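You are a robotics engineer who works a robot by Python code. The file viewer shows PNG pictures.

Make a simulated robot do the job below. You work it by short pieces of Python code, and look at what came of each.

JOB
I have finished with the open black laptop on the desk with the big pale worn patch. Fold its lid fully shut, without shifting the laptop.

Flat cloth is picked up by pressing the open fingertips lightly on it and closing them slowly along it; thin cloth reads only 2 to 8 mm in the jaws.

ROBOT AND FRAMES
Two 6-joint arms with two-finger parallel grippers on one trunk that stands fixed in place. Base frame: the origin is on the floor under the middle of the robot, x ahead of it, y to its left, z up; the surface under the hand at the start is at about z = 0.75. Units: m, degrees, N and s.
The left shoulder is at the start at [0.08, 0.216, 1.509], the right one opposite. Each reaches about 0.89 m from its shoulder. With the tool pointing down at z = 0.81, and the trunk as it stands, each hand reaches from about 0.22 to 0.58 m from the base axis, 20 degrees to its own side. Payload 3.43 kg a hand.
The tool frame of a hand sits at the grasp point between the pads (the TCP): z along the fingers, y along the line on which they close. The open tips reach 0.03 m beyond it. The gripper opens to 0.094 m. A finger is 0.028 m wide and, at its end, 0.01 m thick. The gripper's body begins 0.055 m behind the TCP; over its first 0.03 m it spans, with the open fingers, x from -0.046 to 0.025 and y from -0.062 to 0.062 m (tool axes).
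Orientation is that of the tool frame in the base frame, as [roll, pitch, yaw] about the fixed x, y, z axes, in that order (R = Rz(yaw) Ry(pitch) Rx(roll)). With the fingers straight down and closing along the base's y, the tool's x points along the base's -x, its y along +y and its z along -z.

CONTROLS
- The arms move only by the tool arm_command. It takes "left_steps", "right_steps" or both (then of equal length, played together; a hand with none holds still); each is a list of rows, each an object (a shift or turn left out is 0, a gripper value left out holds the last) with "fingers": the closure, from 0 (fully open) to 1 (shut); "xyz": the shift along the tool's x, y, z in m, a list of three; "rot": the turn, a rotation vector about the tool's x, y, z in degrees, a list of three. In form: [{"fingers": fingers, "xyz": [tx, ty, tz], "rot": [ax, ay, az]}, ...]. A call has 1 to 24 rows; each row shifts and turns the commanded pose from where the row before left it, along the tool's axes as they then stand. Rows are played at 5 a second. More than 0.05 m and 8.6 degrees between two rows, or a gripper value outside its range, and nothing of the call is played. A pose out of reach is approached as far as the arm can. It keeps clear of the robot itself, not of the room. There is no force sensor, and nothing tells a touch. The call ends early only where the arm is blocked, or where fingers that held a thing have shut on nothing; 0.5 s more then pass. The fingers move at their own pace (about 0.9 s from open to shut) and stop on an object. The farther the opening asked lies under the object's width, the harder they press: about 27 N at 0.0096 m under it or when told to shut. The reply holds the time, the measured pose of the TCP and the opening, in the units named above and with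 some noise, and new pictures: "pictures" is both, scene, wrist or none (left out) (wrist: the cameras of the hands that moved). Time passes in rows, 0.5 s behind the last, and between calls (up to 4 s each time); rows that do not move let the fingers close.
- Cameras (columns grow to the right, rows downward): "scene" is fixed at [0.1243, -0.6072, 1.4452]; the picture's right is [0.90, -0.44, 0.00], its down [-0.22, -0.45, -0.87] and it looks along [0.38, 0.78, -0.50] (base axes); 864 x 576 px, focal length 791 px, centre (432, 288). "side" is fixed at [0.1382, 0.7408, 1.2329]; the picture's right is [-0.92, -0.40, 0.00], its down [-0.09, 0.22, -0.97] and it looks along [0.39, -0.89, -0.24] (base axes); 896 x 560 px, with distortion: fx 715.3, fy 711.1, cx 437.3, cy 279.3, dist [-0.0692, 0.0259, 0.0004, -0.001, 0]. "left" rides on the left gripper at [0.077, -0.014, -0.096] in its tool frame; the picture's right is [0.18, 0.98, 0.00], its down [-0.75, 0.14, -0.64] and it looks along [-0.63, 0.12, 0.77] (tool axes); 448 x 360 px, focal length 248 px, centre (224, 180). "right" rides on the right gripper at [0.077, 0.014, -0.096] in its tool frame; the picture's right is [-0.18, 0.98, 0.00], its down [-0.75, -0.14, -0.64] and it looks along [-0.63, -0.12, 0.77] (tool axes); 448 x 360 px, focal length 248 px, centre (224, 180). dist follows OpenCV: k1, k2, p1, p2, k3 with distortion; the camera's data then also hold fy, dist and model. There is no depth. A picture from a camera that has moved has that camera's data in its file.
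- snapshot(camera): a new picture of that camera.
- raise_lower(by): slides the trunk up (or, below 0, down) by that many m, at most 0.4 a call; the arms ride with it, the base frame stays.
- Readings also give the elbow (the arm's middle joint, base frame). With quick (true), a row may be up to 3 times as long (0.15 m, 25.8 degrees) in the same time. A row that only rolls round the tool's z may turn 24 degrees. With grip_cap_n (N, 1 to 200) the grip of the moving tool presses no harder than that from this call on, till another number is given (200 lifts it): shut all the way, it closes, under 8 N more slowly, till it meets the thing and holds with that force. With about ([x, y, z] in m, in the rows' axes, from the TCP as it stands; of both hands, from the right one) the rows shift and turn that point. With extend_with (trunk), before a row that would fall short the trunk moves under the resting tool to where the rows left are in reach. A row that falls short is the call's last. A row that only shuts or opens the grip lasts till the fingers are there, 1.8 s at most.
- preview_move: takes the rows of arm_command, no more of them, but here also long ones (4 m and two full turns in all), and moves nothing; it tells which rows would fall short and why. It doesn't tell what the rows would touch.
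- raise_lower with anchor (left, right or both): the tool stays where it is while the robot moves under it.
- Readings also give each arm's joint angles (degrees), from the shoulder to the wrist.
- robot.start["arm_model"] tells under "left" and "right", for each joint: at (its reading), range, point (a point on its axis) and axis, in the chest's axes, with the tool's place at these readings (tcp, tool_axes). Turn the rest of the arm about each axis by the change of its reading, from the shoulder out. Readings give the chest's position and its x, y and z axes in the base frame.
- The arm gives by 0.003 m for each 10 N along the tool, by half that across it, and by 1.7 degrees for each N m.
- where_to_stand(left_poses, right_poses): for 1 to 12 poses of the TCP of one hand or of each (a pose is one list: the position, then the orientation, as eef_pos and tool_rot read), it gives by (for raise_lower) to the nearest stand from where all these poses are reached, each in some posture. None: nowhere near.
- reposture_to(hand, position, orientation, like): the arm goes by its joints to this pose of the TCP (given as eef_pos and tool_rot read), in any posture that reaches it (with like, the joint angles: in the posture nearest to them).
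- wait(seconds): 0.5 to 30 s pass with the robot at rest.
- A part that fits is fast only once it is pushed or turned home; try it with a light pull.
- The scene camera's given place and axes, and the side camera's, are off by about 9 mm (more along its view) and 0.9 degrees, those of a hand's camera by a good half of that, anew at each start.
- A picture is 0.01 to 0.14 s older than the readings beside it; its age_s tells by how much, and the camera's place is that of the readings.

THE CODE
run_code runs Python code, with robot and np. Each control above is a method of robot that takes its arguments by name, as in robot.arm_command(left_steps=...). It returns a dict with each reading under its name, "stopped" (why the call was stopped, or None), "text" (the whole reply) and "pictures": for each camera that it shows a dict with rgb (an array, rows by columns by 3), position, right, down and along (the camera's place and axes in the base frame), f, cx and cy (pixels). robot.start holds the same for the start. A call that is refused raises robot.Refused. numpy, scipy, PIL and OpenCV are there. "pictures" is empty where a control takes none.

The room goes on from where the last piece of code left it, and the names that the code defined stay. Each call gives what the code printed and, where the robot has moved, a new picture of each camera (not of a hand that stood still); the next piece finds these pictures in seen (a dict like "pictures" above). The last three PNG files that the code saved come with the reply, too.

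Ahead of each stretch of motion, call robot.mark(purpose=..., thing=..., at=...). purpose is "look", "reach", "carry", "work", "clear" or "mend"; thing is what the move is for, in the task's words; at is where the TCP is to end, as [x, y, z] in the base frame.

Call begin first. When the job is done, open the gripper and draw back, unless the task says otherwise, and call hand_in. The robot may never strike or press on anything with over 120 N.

Request:
begin()

```text
The code runs in /workdir/runs/start0.
clock: 0.0
left_eef_pos: [0.6834, 0.2153, 1.1541]
left_tool_rot: [180.0, 0.0, -180.0]
left_gripper_width: 0.0939
left_joint angles: [0.0, 47.0, 0.0, 62.4, 0.0, -109.4, 0.0]
left_elbow: [0.3699, 0.2162, 1.2884]
right_eef_pos: [0.6104, -0.1872, 1.1149]
right_tool_rot: [-180.0, 0.0, -180.0]
right_gripper_width: 0.094
right_joint angles: [-3.1, 32.5, 0.0, 81.8, 0.0, -114.3, 3.1]
right_elbow: [0.3078, -0.203, 1.2237]
trunk travel left (down, up): [-0.84, 0.0]
chest position: [0.0009, 0.0001, 1.5076]
chest axes: [[1.0, 0.0, -0.0003], [0.0, 1.0, 0.0], [0.0003, 0.0, 1.0]]
at 0 s; pictures: scene, right, left, side
```

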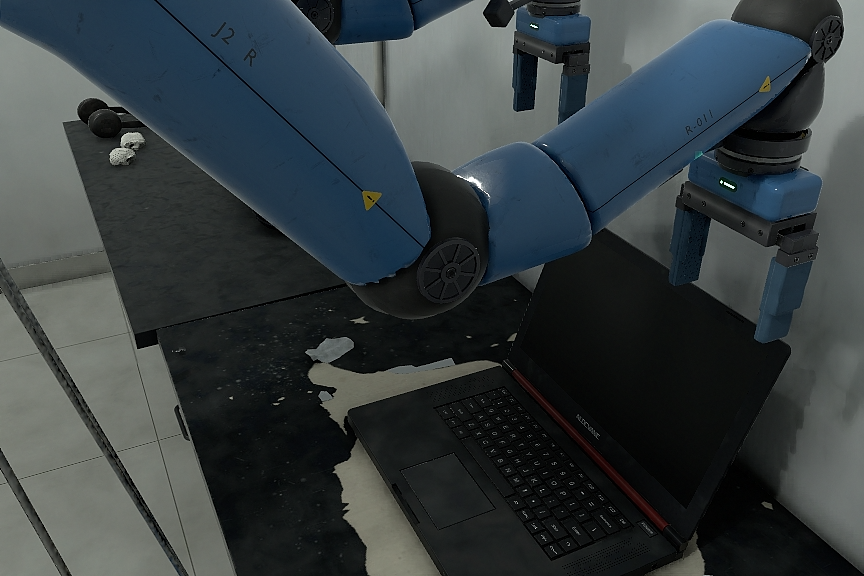

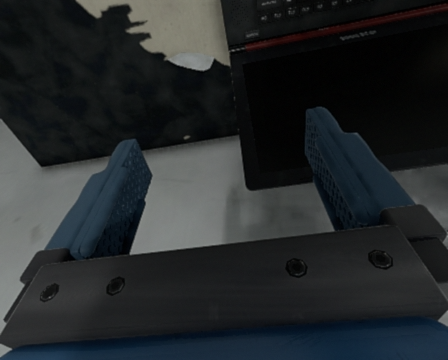

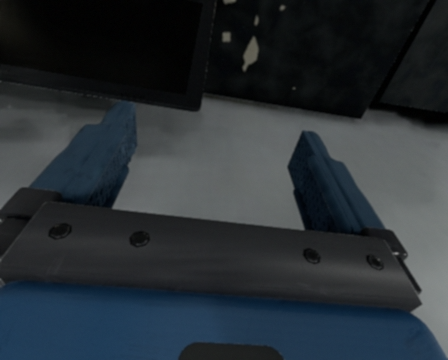

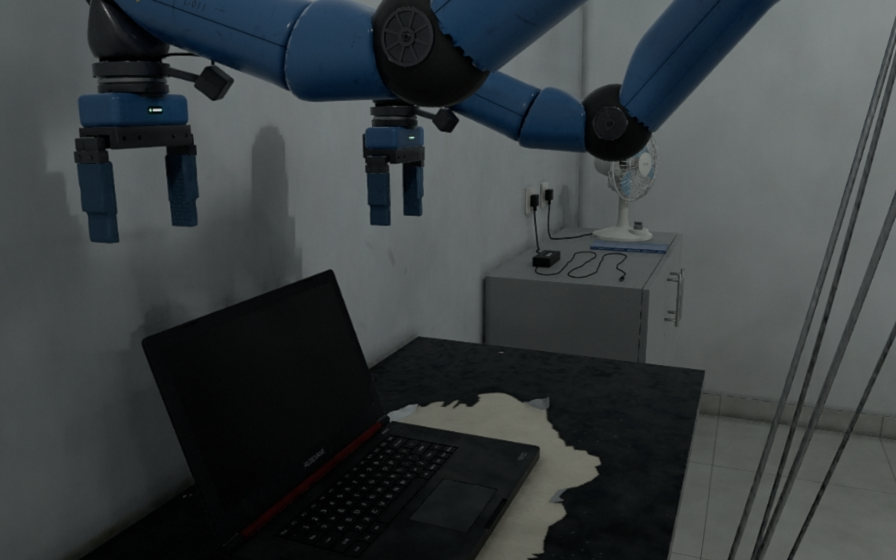

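```python
from PIL import Image
import cv2
S=robot.start
print(S.keys())
for k,v in S['pictures'].items():
    print(k,{a:(b if a!='rgb' else b.shape) for a,b in v.items()})
print(S['arm_model'])
def enh(rgb,g=0.5):
    return (255*(rgb/255.)**g).astype(np.uint8)
def save(rgb,name,box=None,s=2,g=0.5):
    im=Image.fromarray(enh(np.asarray(rgb),g))
    if box: im=im.crop(box)
    im=im.resize((int(im.width*s),int(im.height*s)),Image.BICUBIC); im.save(name)
save(S['pictures']['scene']['rgb'],'scene.png',(300,200,864,576),3)
save(S['pictures']['side']['rgb'],'side.png',(100,240,620,560),3)
save(S['pictures']['right']['rgb'],'right.png',None,3)
```

```text
dict_keys(['stopped', 'text', 'clock', 'left_eef_pos', 'left_tool_rot', 'left_gripper_width', 'left_joint angles', 'left_elbow', 'right_eef_pos', 'right_tool_rot', 'right_gripper_width', 'right_joint angles', 'right_elbow', 'trunk travel left (down, up)', 'chest position', 'chest axes', 'pictures', 'arm_model'])
scene {'position': array([ 0.1243, -0.6072,  1.4452]), 'right': array([ 0.8973, -0.4415,  0.    ]), 'down': array([-0.2206, -0.4484, -0.8662]), 'along': array([ 0.3824,  0.7772, -0.4997]), 'f': 791.3, 'cx': 432.0, 'cy': 288.0, 'age_s': 0.102, 'rgb': (576, 864, 3)}
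right {'position': array([ 0.5348, -0.1735,  1.2121]), 'right': array([1.854e-01, 9.827e-01, 3.000e-04]), 'down': array([ 0.7535, -0.1423,  0.6419]), 'along': array([ 0.6308, -0.1187, -0.7668]), 'f': 248.5, 'cx': 224.0, 'cy': 180.0, 'age_s': 0.085, 'rgb': (360, 448, 3)}
left {'position': array([0.6072, 0.201 , 1.2513]), 'right': array([-1.836e-01,  9.830e-01,  9.000e-04]), 'down': array([0.7542, 0.1404, 0.6415]), 'along': array([ 0.6304,  0.1185, -0.7672]), 'f': 248.5, 'cx': 224.0, 'cy': 180.0, 'age_s': 0.089, 'rgb': (360, 448, 3)}
side {'position': array([0.1382, 0.7408, 1.2329]), 'right': array([-0.9171, -0.3987,  0.    ]), 'down': array([-0.0945,  0.2173, -0.9715]), 'along': array([ 0.3873, -0.891 , -0.237 ]), 'f': 715.3, 'cx': 437.3, 'cy': 279.3, 'fy': 711.1, 'dist': array([-0.0692,  0.0259,  0.0004, -0.001 ,  0.    ]), 'model': 'radial', 'age_s': 0.084, 'rgb': (560, 896, 3)}
{'left': {'at': [0.0, 47.02, 0.0, 62.41, 0.0, -109.42, -0.01], 'range': [[-107.0, 107.0], [-66.0, 124.0], [0.0, 0.0], [2.0, 147.0], [-164.0, 164.0], [-115.0, 115.0], [-172.0, 172.0]], 'point': [[0.0795, 0.2156, 0.1021], [0.0795, 0.2156, 0.0002], [0.1591, 0.2156, -0.0739], [0.37, 0.2156, -0.2197], [0.4781, 0.2156, -0.2208], [0.6817, 0.2156, -0.1489], [0.6818, 0.2156, -0.2189]], 'axis': [[-0.0003, 0.0, 1.0], [0.0, -1.0, 0.0], [0.0, 0.0, 0.0], [0.0, -1.0, 0.0], [-0.943, 0.0, -0.3329], [0.0, -1.0, -0.0001], [-0.0004, -0.0001, 1.0]], 'slides': [False, False, False, False, False, False, False], 'tcp': [0.6818, 0.2156, -0.3539], 'tool_axes': [[-1.0, 0.0001, -0.0004], [0.0001, 1.0, 0.0001], [0.0004, 0.0001, -1.0]]}, 'right': {'at': [-3.06, 32.49, 0.0, 81.81, -0.01, -114.3, 3.05], 'range': [[-107.0, 107.0], [-66.0, 124.0], [0.0, 0.0], [2.0, 147.0], [-164.0, 164.0], [-115.0, 115.0], [-172.0, 172.0]], 'point':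 [[0.0795, -0.2156, 0.1021], [0.0795, -0.2156, 0.0002], [0.1379, -0.2125, -0.0915], [0.3052, -0.2036, -0.2855], [0.4129, -0.1978, -0.2774], [0.6094, -0.1874, -0.1885], [0.6094, -0.1874, -0.2585]], 'axis': [[0.0003, 0.0, -1.0], [0.0533, -0.9986, 0.0], [0.0, 0.0, 0.0], [0.0533, -0.9986, 0.0], [0.91, 0.0486, 0.4119], [0.0533, -0.9986, 0.0001], [0.0004, -0.0001, -1.0]], 'slides': [False, False, False, False, False, False, False], 'tcp': [0.6095, -0.1874, -0.3935], 'tool_axes': [[-1.0, 0.0, -0.0004], [0.0, 1.0, -0.0001], [0.0004, -0.0001, -1.0]]}}
at 0 s; pictures: scene.png, side.png, right.png
```

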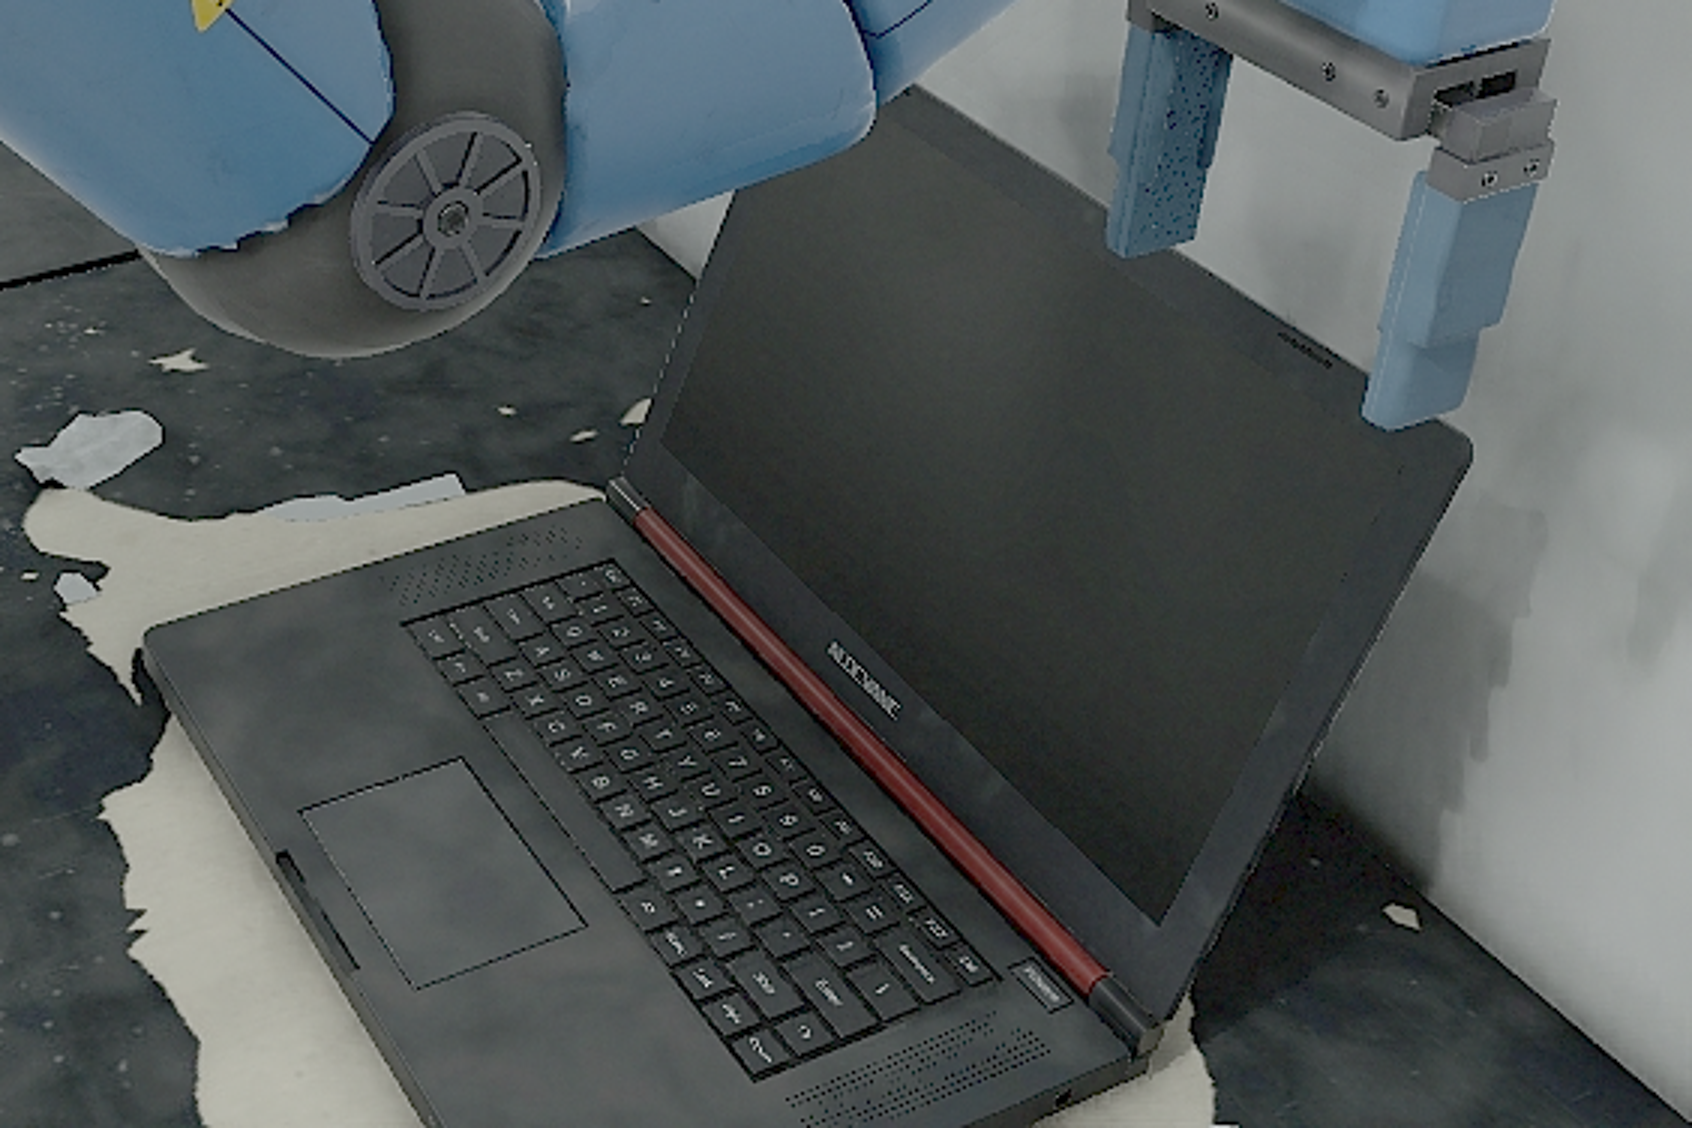

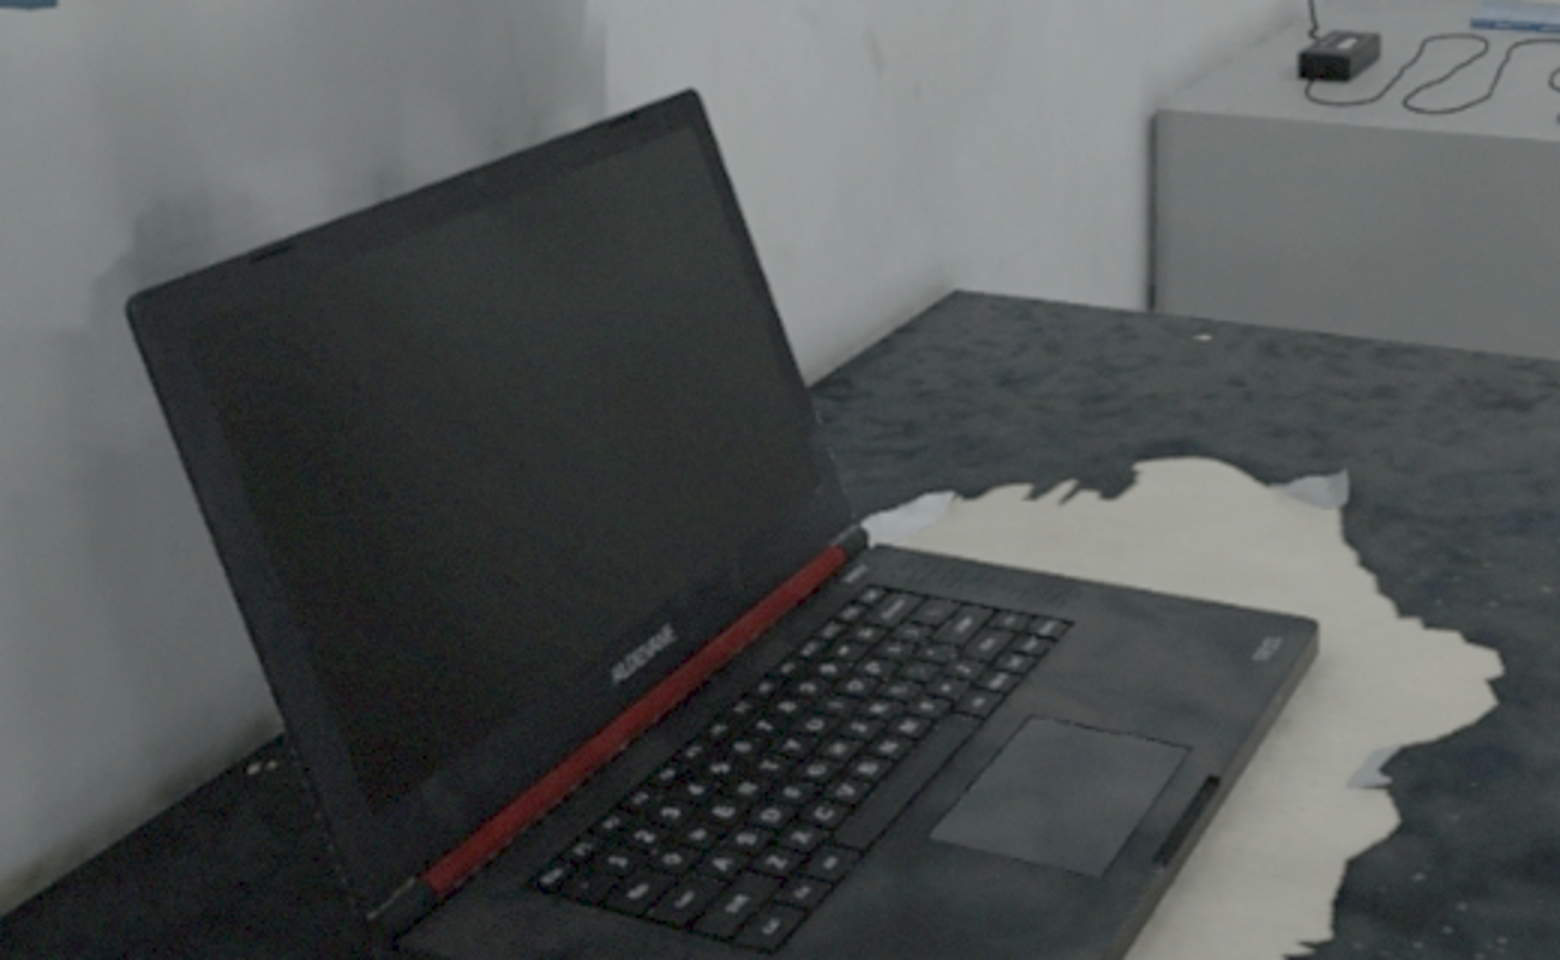

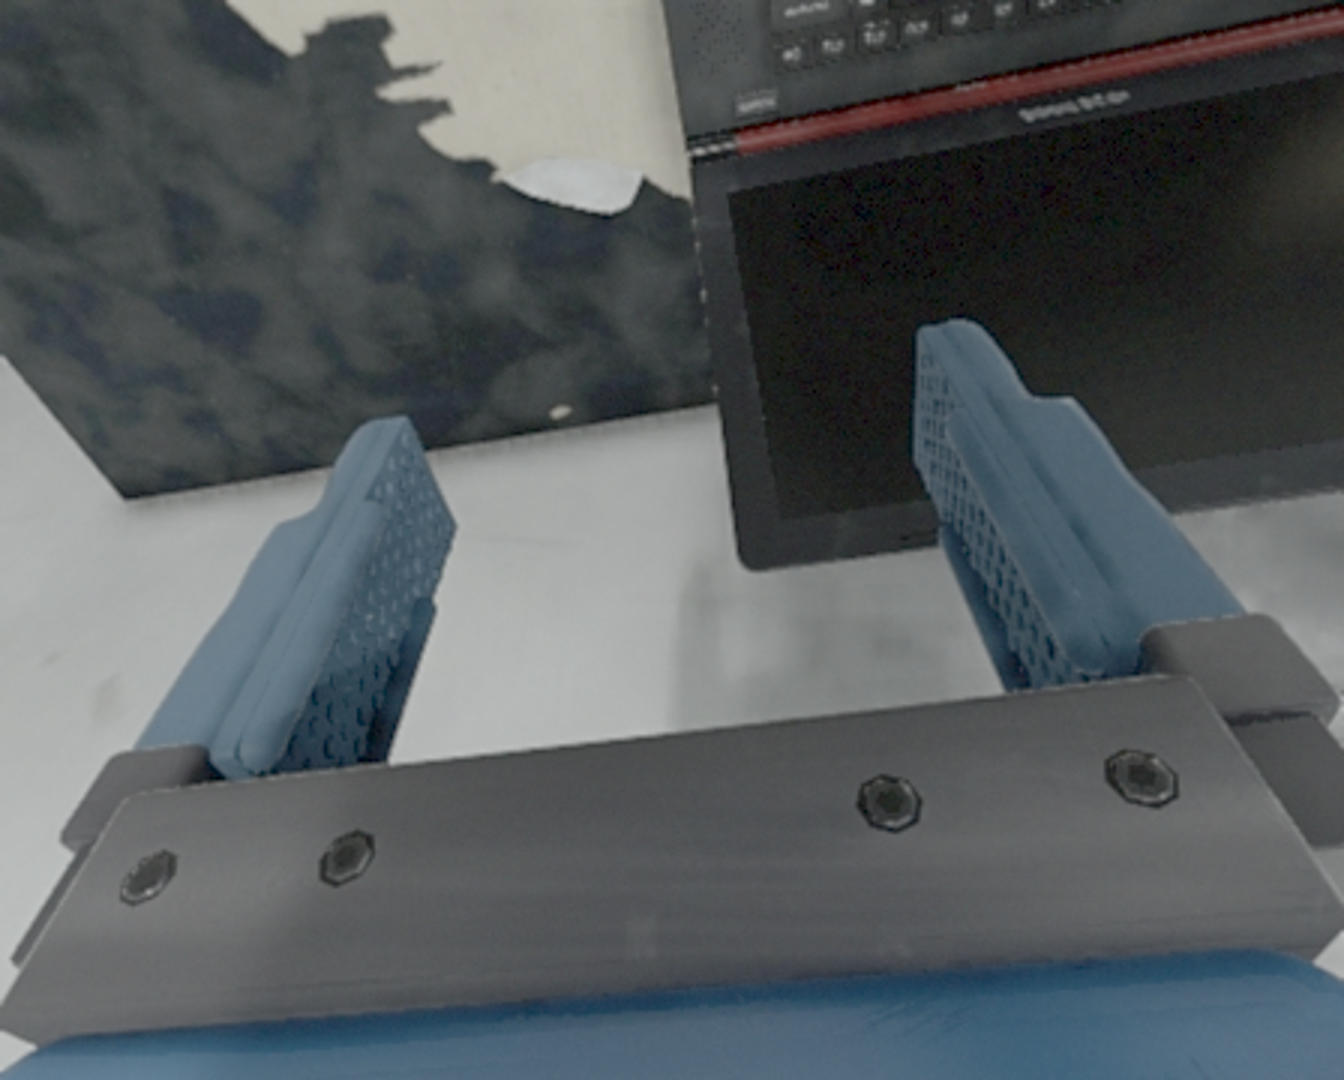

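```python
from scipy.spatial.transform import Rotation as Rot
from scipy.optimize import least_squares
P0=S['pictures']
def camR(c): 
    R=np.array([c['right'],c['down'],c['along']]); u,_,vt=np.linalg.svd(R); return u@vt
def proj(c,X,d=None):
    X=np.atleast_2d(X).astype(float); R=camR(c); p=np.array(c['position'],float)
    if d is not None:
        p=p+d[:3]; R=R@Rot.from_rotvec(d[3:]).as_matrix().T
    Y=(X-p)@R.T; x=Y[:,0]/Y[:,2]; y=Y[:,1]/Y[:,2]
    if 'dist' in c:
        k1,k2,p1,p2,k3=c['dist']; r2=x*x+y*y; m=1+k1*r2+k2*r2**2+k3*r2**3
        x,y=x*m+2*p1*x*y+p2*(r2+2*x*x), y*m+p1*(r2+2*y*y)+2*p2*x*y
    return np.c_[c['f']*x+c['cx'],c.get('fy',c['f'])*y+c['cy']]
save(P0['left']['rgb'],'left.png',None,3)
save(P0['scene']['rgb'],'scene.png',(480,0,864,360),4)
save(P0['side']['rgb'],'side.png',(50,60,470,260),4)
```

```text
at 0 s; pictures: left.png, scene.png, side.png
```

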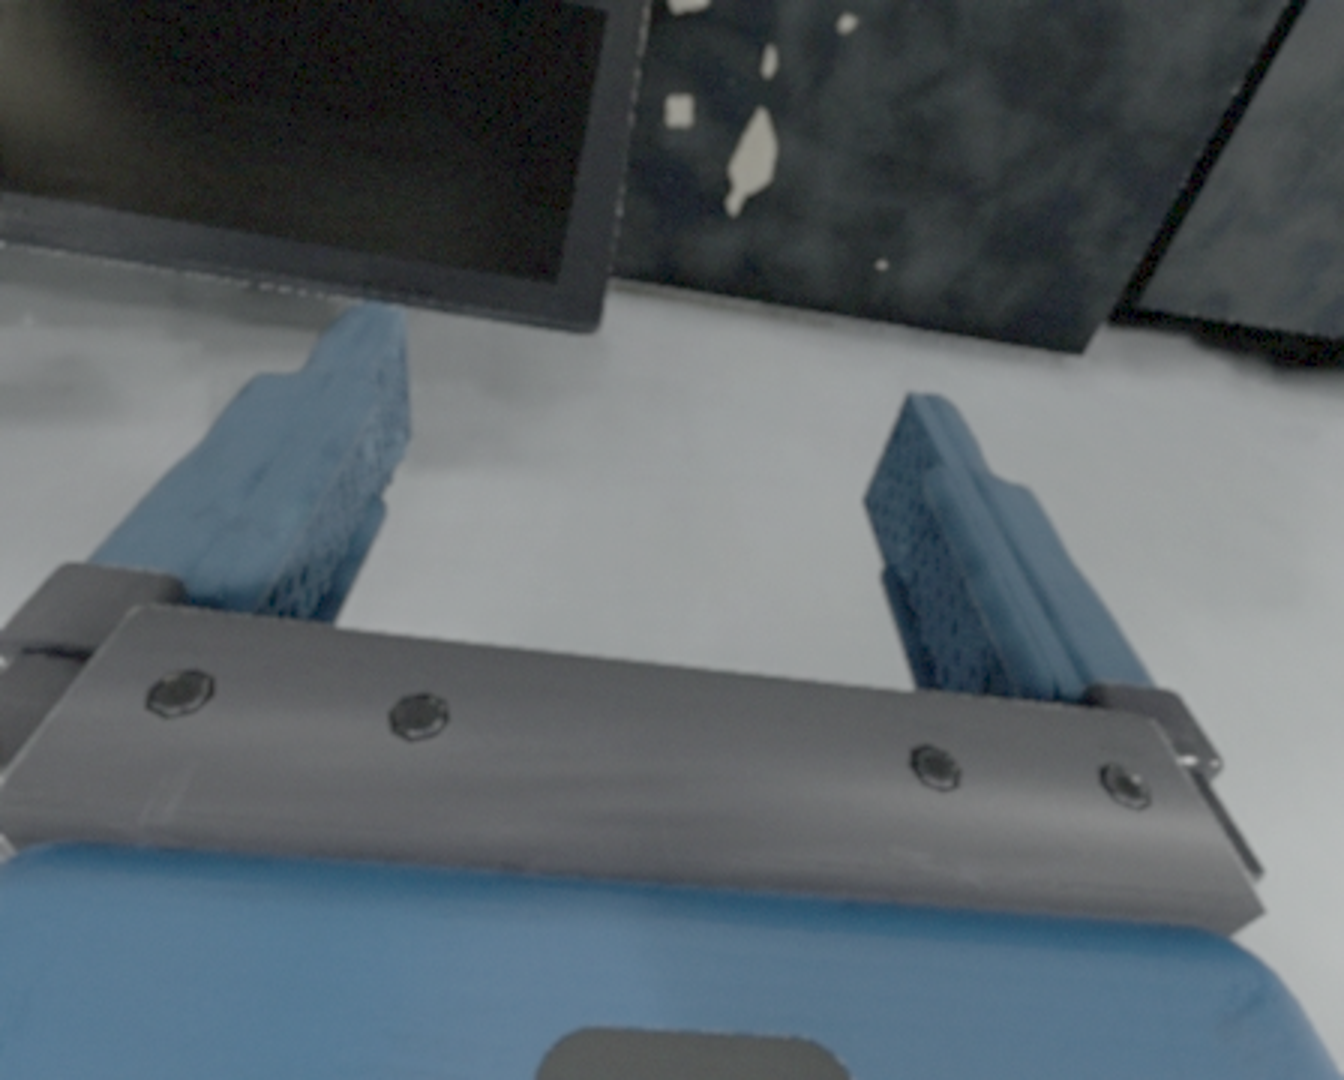

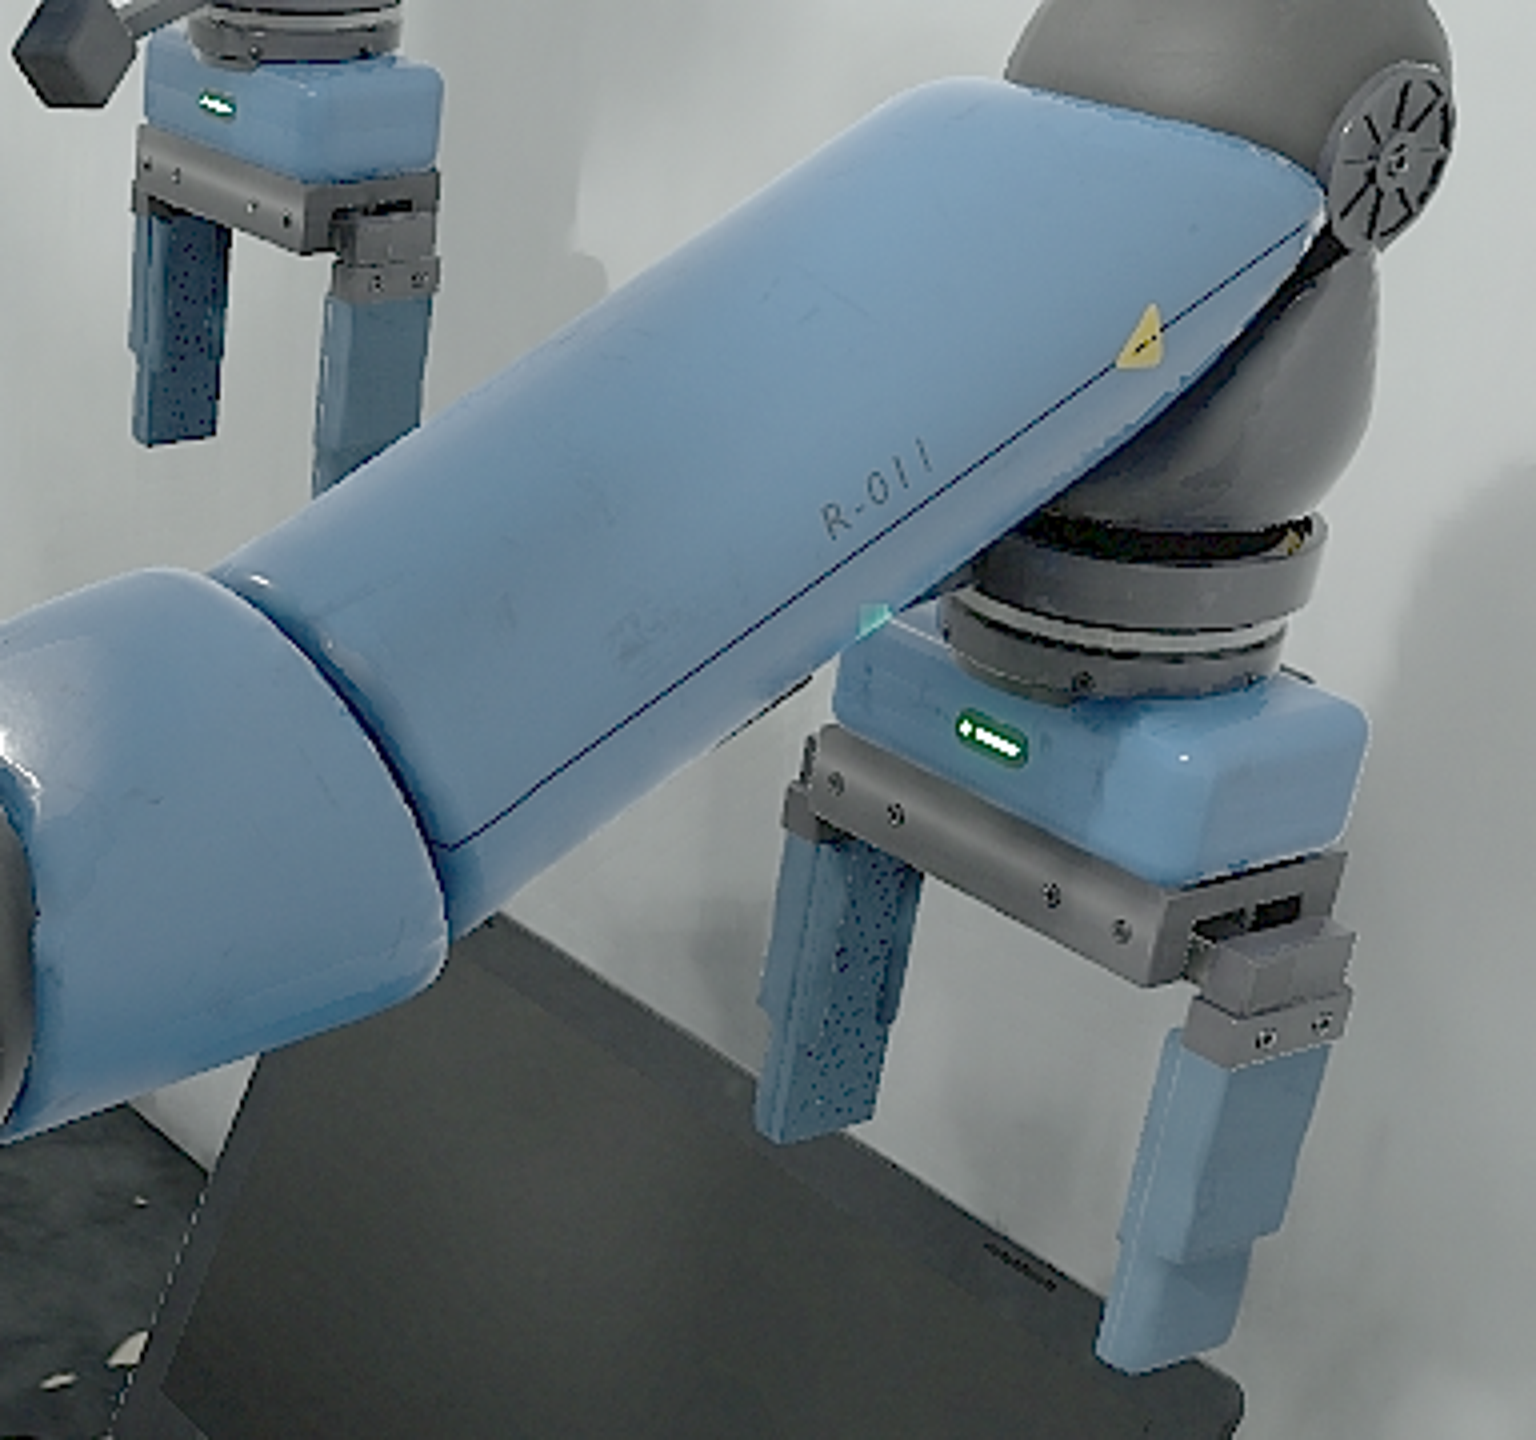

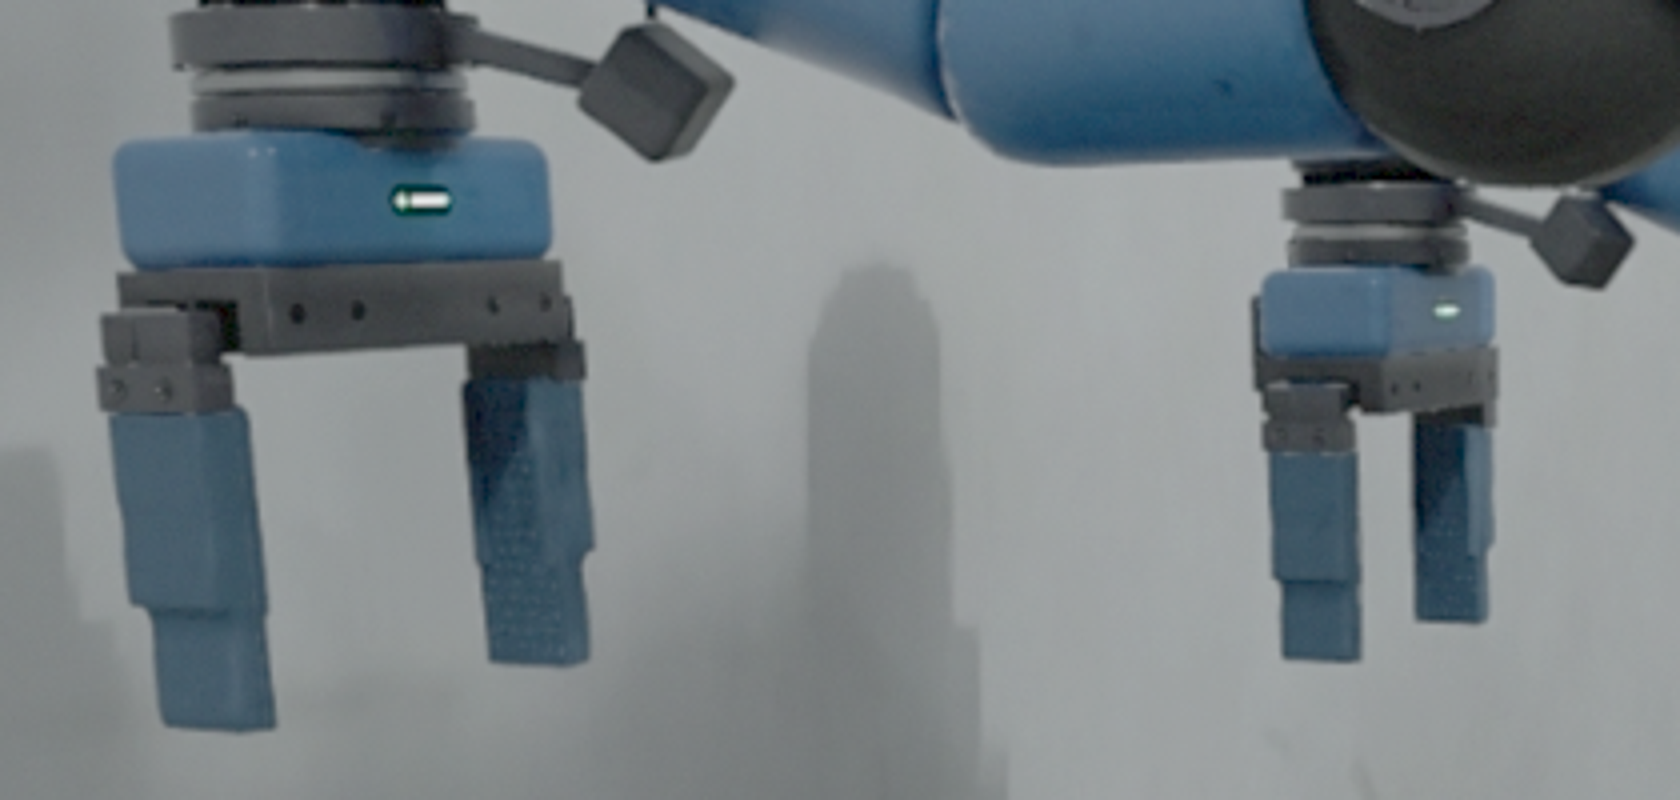

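```python
def sc(u,v): return ('scene',(300+u/3,200+v/3))
def sd(u,v): return ('side',(100+u/3,240+v/3))
def sc2(u,v): return ('scene',(480+u/4,v/4))
def sd2(u,v): return ('side',(50+u/4,60+v/4))
def ri(u,v): return ('right',(u/3,v/3))
def le(u,v): return ('left',(u/3,v/3))
obs={
'lidTR':[sc(1478,440),sd(697,86),ri(742,573)],
'lidTL':[sd(124,299),le(599,334)],
'redR':[sc(1098,983),sd(838,553),ri(737,142)],
'redL':[sc(645,515),sd(432,884)],
'tpBL':[sc(461,757),sd(929,838)],'tpFL':[sc(301,811),sd(1103,876)],'tpFR':[sc(418,989),sd(1191,747)],'tpBR':[sc(587,926),sd(1031,716)],
'kbBL':[sc(613,558),sd(527,886)],'kbFL':[sc(402,623),sd(773,953)],'kbFR':[sc(755,1081),sd(1075,622)],'kbBR':[sc(1000,980),sd(872,585)],
'pwr':[sc(1041,986),sd(853,574),ri(756,101)],
'logo':[sc(864,680),sd(644,654),ri(1075,105)],
'spot':[sc(1402,914),ri(560,411)],
'deskBR':[sd(957,290),ri(125,498)],
'scrBR':[sc(1160,926),ri(728,192)],
'scrBL':[sc(661,442),le(607,10),sd(372,808)],
'scrTL':[le(557,283),sd(192,345)],
'scrTR':[ri(780,520),sd(692,124)],
'sp2':[sc(583,436),le(769,62)],'sp3':[sc(506,410),le(847,22)],'sp4':[sc(645,300),le(882,265)],
'hingeR':[sc(1150,1035),sd(862,535),ri(688,148)],
}
tobs={ # tool frame points: (hand, obs)
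's1':[('right',sc2(836,783)),('left',sc2(148,164)),('left',sd2(297,314)),('right',sd2(1395,387)),('right',ri(1142,777)),('left',le(1126,785))],
's2':[('right',sc2(896,814)),('left',sc2(177,176)),('left',sd2(358,311)),('right',sd2(1417,385)),('right',ri(889,802)),('left',le(936,767))],
's3':[('right',sc2(1051,895)),('left',sc2(252,207)),('left',sd2(493,305)),('right',sd2(1470,379)),('right',ri(347,857)),('left',le(419,716))],
's4':[('right',sc2(1121,932)),('left',sc2(287,220)),('left',sd2(545,302)),('right',sd2(1491,377)),('right',ri(148,877)),('left',le(180,692))],
'led':[('right',sc2(992,740)),('left',sc2(217,105)),('left',sd2(421,201)),('right',sd2(1446,311))],
}
known=[('right',(.014,.047,.03),sc2(782,1143)),('right',(-.014,.047,.03),sc2(873,1119)),('right',(.014,-.057,.03),sc2(1135,1375)),('right',(-.014,-.057,.03),sc2(1231,1346)),('right',(.014,-.047,.03),sc2(1097,1355)),
('left',(.014,.047,.03),sc2(150,446)),('left',(-.014,.047,.03),sc2(215,437)),
('left',(-.014,.057,.03),sd2(163,725)),('left',(.014,.047,.03),sd2(276,727)),('left',(-.014,-.047,.03),sd2(490,661)),('left',(.014,-.057,.03),sd2(590,661)),
('right',(-.014,.057,.03),sd2(1283,658)),('right',(.014,.047,.03),sd2(1361,659)),('right',(-.014,-.047,.03),sd2(1416,620)),('right',(.014,-.057,.03),sd2(1488,622)),
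('right',(.014,-.047,.03),ri(408,417)),('right',(-.014,-.047,.03),ri(457,527)),('right',(.014,.047,.03),ri(919,327)),('right',(-.014,.047,.03),ri(914,457)),
('left',(.014,-.047,.03),le(405,310)),('left',(-.014,-.047,.03),le(411,437)),('left',(.014,.047,.03),le(909,394)),('left',(-.014,.047,.03),le(864,500))]
def pose(r,h): return np.array(r[h+'_eef_pos'],float),Rot.from_euler('xyz',r[h+'_tool_rot'],degrees=True).as_matrix()
HP={h:pose(S,h) for h in ('left','right')}
cams=['scene','side','right','left']; names=list(obs); tn=list(tobs)
def unpack(x):
    D={c:x[6*i:6*i+6] for i,c in enumerate(cams)}
    X=dict(zip(names,x[24:24+3*len(names)].reshape(-1,3)))
    T=dict(zip(tn,x[24+3*len(names):].reshape(-1,3)))
    return D,X,T
def res(x,verbose=False):
    D,X,T=unpack(x); r=[]
    for c in cams:
        k=1 if c in('scene','side') else .55
        r+=list(D[c][:3]/(.006*k))+list(D[c][3:]/(np.radians(.6)*k))
    for n in names:
        for c,uv in obs[n]:
            e=proj(P0[c],X[n],D[c])[0]-uv; r+=list(e/0.8)
            if verbose and np.abs(e).max()>1.2: print(n,c,e.round(1))
    for n in tn:
        for h,(c,uv) in tobs[n]:
            e=proj(P0[c],HP[h][0]+HP[h][1]@T[n],D[c])[0]-uv; r+=list(e/0.9)
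            if verbose and np.abs(e).max()>1.2: print(n,h,c,e.round(1))
    for h,t,(c,uv) in known:
        e=proj(P0[c],HP[h][0]+HP[h][1]@np.array(t),D[c])[0]-uv; r+=list(e/1.6)
        if verbose and np.abs(e).max()>1.5: print(t,h,c,e.round(1))
    # level planes
    for grp in (['tpBL','tpFL','tpFR','tpBR','kbBL','kbFL','kbFR','kbBR'],['spot','deskBR','sp2','sp3','sp4']):
        z=np.array([X[n][2] for n in grp]); r+=list((z-z.mean())/.001)
    return np.array(r)
x0=np.r_[np.zeros(24),np.tile([.6,0,.8],len(names)),np.tile([.025,0,-.06],len(tn))]
sol=least_squares(res,x0,loss='soft_l1',x_scale=0.01); res(sol.x,True)
D,X,T=unpack(sol.x)
cov=np.linalg.inv(sol.jac.T@sol.jac); sD,sX,sT=unpack(np.sqrt(np.diag(cov)))
for c in cams: print(c,(D[c][:3]*1000).round(1),np.degrees(D[c][3:]).round(2))
for n in names: print(n,X[n].round(4),(sX[n]*1000).round(1))
for n in tn: print(n,T[n].round(4))
```

```text
spot right [ 62.9 -11.2]
scrBL side [1.4 0.5]
scrTL side [-2.1 -0.1]
hingeR right [-0.   1.5]
(0.014, 0.047, 0.03) left left [-1.2 -1.6]
(-0.014, 0.047, 0.03) left left [-2.1  1.1]
scene [-0.8  1.4 -1.4] [0.03 0.04 0.25]
side [ 5.  -6.3 -0.1] [-0.44 -0.85  0.08]
right [-0.7  1.3 -4.3] [ 0.11 -0.27  0.15]
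left [1.7 4.1 2.7] [ 0.11  0.34 -0.54]
lidTR [ 0.7228 -0.1811  1.0053] [1.5 1.  1.2]
lidTL [0.7238 0.2002 1.0034] [1.2 1.  1.3]
redR [ 0.6322 -0.1537  0.7731] [1.5 1.2 1.5]
redL [0.6326 0.171  0.7738] [1.6 1.4 1.5]
tpBL [0.4776 0.0625 0.7697] [1.6 1.5 1.4]
tpFL [0.4046 0.062  0.77  ] [1.6 1.5 1.4]
tpFR [ 0.4055 -0.043   0.7697] [1.5 1.4 1.4]
tpBR [ 0.4783 -0.0426  0.7694] [1.5 1.4 1.3]
kbBL [0.6035 0.1523 0.7697] [1.8 1.5 1.4]
kbFL [0.4953 0.1533 0.7698] [1.6 1.4 1.4]
kbFR [ 0.4946 -0.1337  0.7696] [1.5 1.3 1.3]
kbBR [ 0.6031 -0.1339  0.7695] [1.6 1.3 1.3]
pwr [ 0.6163 -0.142   0.7684] [1.6 1.3 1.7]
logo [0.6418 0.0096 0.7915] [1.4 1.2 1.4]
spot [ 0.7815 -0.1639  0.7511] [3.3 2.  2.4]
deskBR [ 0.795  -0.644   0.7508] [3.3 4.9 2.3]
scrBR [ 0.6471 -0.1629  0.804 ] [1.8 1.4 2.5]
scrBL [0.6466 0.1814 0.8076] [1.6 1.4 1.8]
scrTL [0.7157 0.1816 0.9814] [2.1 1.3 1.4]
scrTR [ 0.7137 -0.1636  0.9892] [1.4 1.1 1.4]
sp2 [0.6586 0.2724 0.7506] [2.  2.  2.2]
sp3 [0.6331 0.3104 0.7509] [1.9 2.  2.2]
sp4 [0.7581 0.3765 0.7508] [2.4 2.5 2.3]
hingeR [ 0.6326 -0.1805  0.7721] [1.6 1.2 1.5]
s1 [ 0.0241  0.0393 -0.0635]
s2 [ 0.0241  0.0216 -0.0635]
s3 [ 0.024  -0.0212 -0.0636]
s4 [ 0.0239 -0.0389 -0.0635]
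led [ 0.025   0.0002 -0.0885]
at 0 s; pictures: none, as the robot has not moved
```

```python
obs['spot']=[sc(1402,914)]
sol=least_squares(res,sol.x,loss='soft_l1',x_scale=0.01); D,X,T=unpack(sol.x)
for n in ('lidTR','lidTL','redR','redL','hingeR','logo','kbBL','deskBR'): print(n,X[n].round(4))
def onplane(c,uv,axis,val,d=None,x0=(.6,0,.8)):
    idx=[i for i in range(3) if i!=axis]
    def mk(p):
        q=np.zeros(3); q[idx]=p; q[axis]=val; return q
    s=least_squares(lambda p:proj(c,mk(p),d)[0]-uv,np.array(x0)[idx]); return mk(s.x)
def op(o,axis,val): return onplane(P0[o[0]],o[1],axis,val,D[o[0]]).round(4)
print('desk back',[op(o,2,.7508) for o in (sc(1690,1120),sc(1420,885),sc(640,230),le(1083,353),le(612,277),ri(715,403),sd(0,915))])
print('base front',[op(o,2,.7697) for o in (sc(140,630),sc(440,1125),sd(1322,620),sd(1115,958))])
def avg(cam,n=6):
    L=[robot.snapshot(camera=cam)['pictures'][cam] for _ in range(n)]
    c=dict(L[-1]); c['rgb']=np.mean([l['rgb'].astype(float) for l in L],0); return c
A0={c:avg(c) for c in ('scene','side','right')}
save(A0['scene']['rgb'],'a.png',(730,320,810,400),12,0.45)
save(A0['scene']['rgb'],'b.png',(630,480,740,576),11,0.4)
save(A0['side']['rgb'],'c.png',(125,320,205,400),12,0.45)
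```

```text
lidTR [ 0.7228 -0.1811  1.0055]
lidTL [0.7238 0.2003 1.0035]
redR [ 0.6324 -0.1537  0.7732]
redL [0.6327 0.1711 0.7739]
hingeR [ 0.6326 -0.1805  0.7723]
logo [0.6421 0.0095 0.7915]
kbBL [0.6037 0.1523 0.7698]
deskBR [ 0.7956 -0.6455  0.7502]
desk back [array([ 0.7972, -0.2823,  0.7508]), array([ 0.7999, -0.1543,  0.7508]), array([0.7978, 0.4478, 0.7508]), array([0.7936, 0.5438, 0.7508]), array([0.7977, 0.1995, 0.7508]), array([ 0.7973, -0.1896,  0.7508]), array([0.798 , 0.229 , 0.7508])]
base front [array([0.3875, 0.2005, 0.7697]), array([ 0.3853, -0.1018,  0.7697]), array([ 0.3867, -0.1792,  0.7697]), array([0.3819, 0.1084, 0.7697])]
at 0 s; pictures: a.png, b.png, c.png
```

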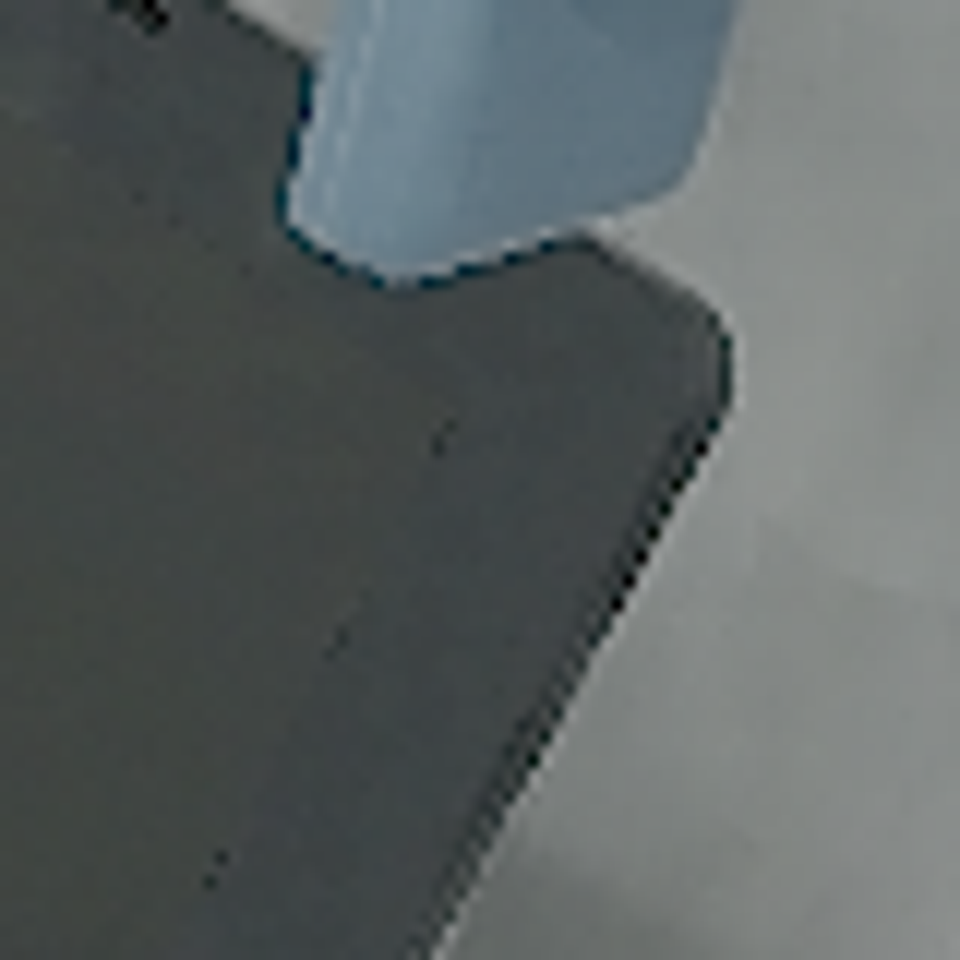

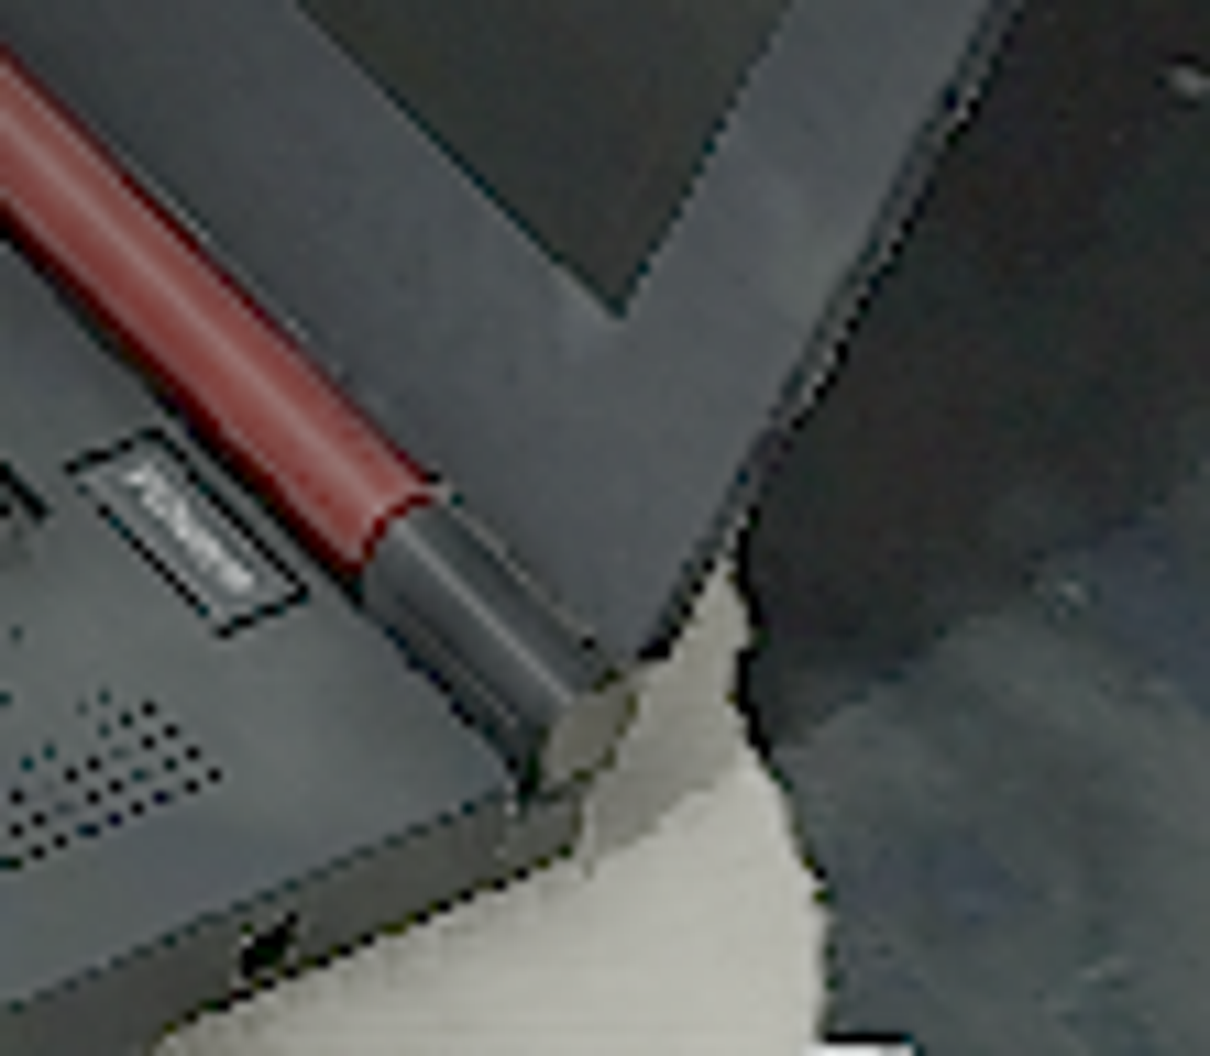

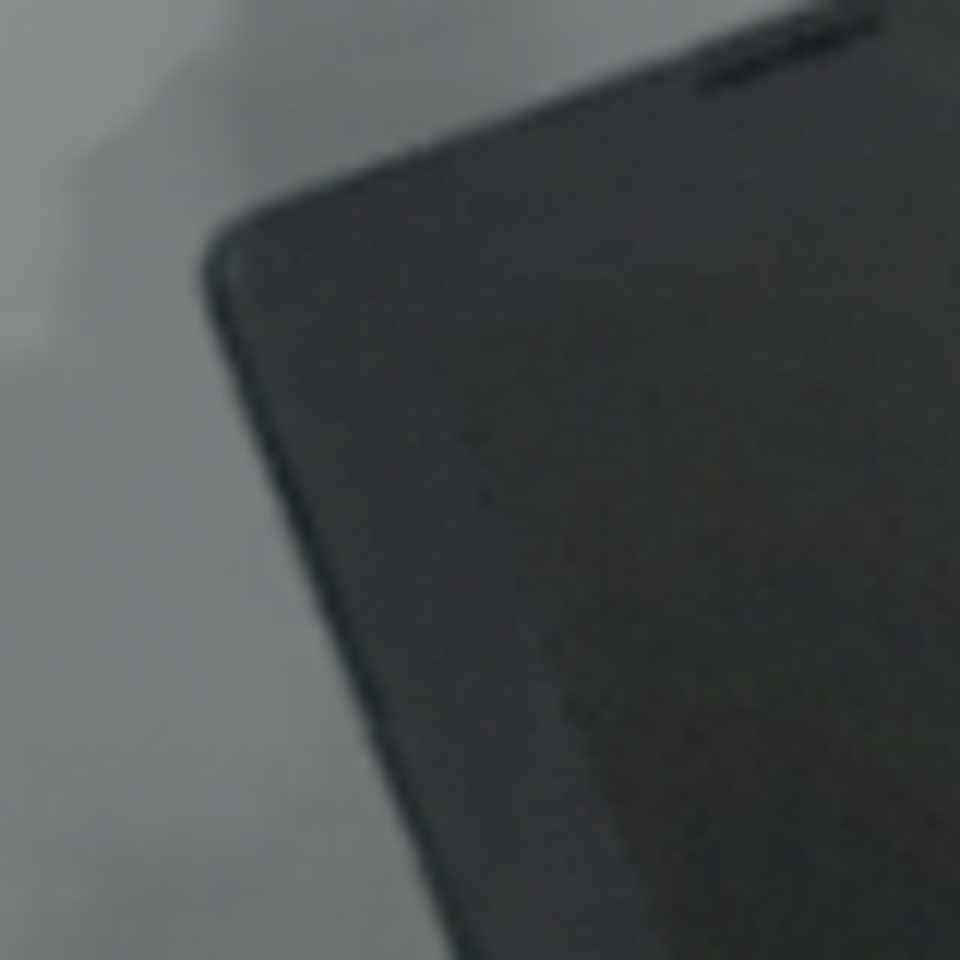

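```python
print('hinge cap',onplane(P0['scene'],(683.5,546.8),1,-.181,D['scene']))
H=np.array([0.633,0.010,0.772]); Llid=0.2495; back=0.004; hook=0.026
def Rtool(t):
    t=np.radians(t); z=np.array([np.sin(t),0,-np.cos(t)]); x=np.array([0,1.,0]); return np.c_[x,np.cross(z,x),z]
TIP=np.array([0,.047,.03])
def tilt(th): return float(np.interp(th,[45,111],[0,14]))
def arc(th,gap=0.):
    t=tilt(th); R=Rtool(t); a=np.radians(th)
    u=np.array([-np.cos(a),0,np.sin(a)]); n=np.array([np.sin(a),0,np.cos(a)])
    if th>90-t: tip=H+Llid*u+back*n+hook*R[:,2]+gap*R[:,1]
    else: tip=H+(Llid-hook)*u+(back+gap)*n
    return tip-R@TIP,R
def rows_from(p0,R0,poses):
    rows=[]
    for p,R in poses:
        rows.append({'xyz':[float(v) for v in R0.T@(p-p0)],'rot':[float(v) for v in Rot.from_matrix(R0.T@R).as_rotvec(degrees=True)]}); p0,R0=p,R
    return rows
r=robot.snapshot(camera='left'); print(r['text'])
cmd=(np.array([0.6832,0.2156,1.1540]),HP['left'][1])
pE,RE=arc(111,0.014); print(pE,pE+RE@TIP)
N=17; ps=[]
B=[cmd[0],cmd[0]+[-.005,-.09,-.015],pE-0.11*RE[:,2],pE]
rv=Rot.from_matrix(cmd[1].T@RE).as_rotvec()
def trap(s,a=.2):
    s=min(max(s,0),1); v=1/(1-a)
    return v*s*s/(2*a) if s<a else (1-v*(1-s)**2/(2*a) if s>1-a else v*(s-a/2))
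for i in range(1,N+1):
    s=trap(i/N,.25); p=(1-s)**3*B[0]+3*s*(1-s)**2*B[1]+3*s*s*(1-s)*B[2]+s**3*B[3]
    R=cmd[1]@Rot.from_rotvec(rv*trap(i/13,.15)).as_matrix(); ps.append((p,R))
    print(i,p.round(3),(p+R@TIP).round(3),(p+R@(TIP*[1,-1,1])).round(3))
reach_rows=rows_from(*cmd,ps)
print(max(np.linalg.norm(w['xyz']) for w in reach_rows),max(np.linalg.norm(w['rot']) for w in reach_rows))
print(robot.preview_move(left_steps=reach_rows)['text'])
print(robot.preview_move(left_steps=rows_from(*cmd,ps[1::3]+[arc(t) for t in np.linspace(111,0,14)]))['text'])
```

```text
hinge cap [ 0.63370425 -0.181       0.769819  ]
taken
[0.69315968 0.01       0.9993926 ] [0.74602123 0.01       0.98165406]
1 [0.683 0.213 1.154] [0.685 0.26  1.124] [0.681 0.166 1.123]
2 [0.683 0.206 1.152] [0.69  0.253 1.123] [0.676 0.16  1.121]
3 [0.682 0.193 1.15 ] [0.696 0.239 1.122] [0.67  0.149 1.118]
4 [0.681 0.175 1.146] [0.702 0.218 1.119] [0.663 0.133 1.113]
5 [0.679 0.152 1.14 ] [0.707 0.193 1.115] [0.657 0.114 1.107]
6 [0.678 0.13  1.134] [0.712 0.167 1.109] [0.651 0.096 1.099]
7 [0.677 0.109 1.126] [0.716 0.141 1.102] [0.646 0.08  1.09 ]
8 [0.676 0.089 1.116] [0.72  0.115 1.094] [0.642 0.065 1.079]
9 [0.676 0.07  1.105] [0.724 0.091 1.084] [0.64  0.051 1.067]
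10 [0.677 0.053 1.093] [0.727 0.067 1.073] [0.639 0.04  1.054]
11 [0.678 0.038 1.078] [0.73  0.045 1.059] [0.64  0.032 1.038]
12 [0.68  0.026 1.061] [0.733 0.028 1.043] [0.642 0.024 1.021]
13 [0.684 0.017 1.042] [0.737 0.017 1.024] [0.645 0.017 1.002]
14 [0.687 0.012 1.024] [0.74  0.012 1.007] [0.649 0.012 0.984]
15 [0.69  0.01  1.011] [0.743 0.01  0.993] [0.652 0.01  0.97 ]
16 [0.692 0.01  1.002] [0.745 0.01  0.985] [0.654 0.01  0.962]
17 [0.693 0.01  0.999] [0.746 0.01  0.982] [0.655 0.01  0.959]
0.023047427082302827 8.221809597031418
every row is in reach
every row is in reach
at 0 s; pictures: scene, side
```

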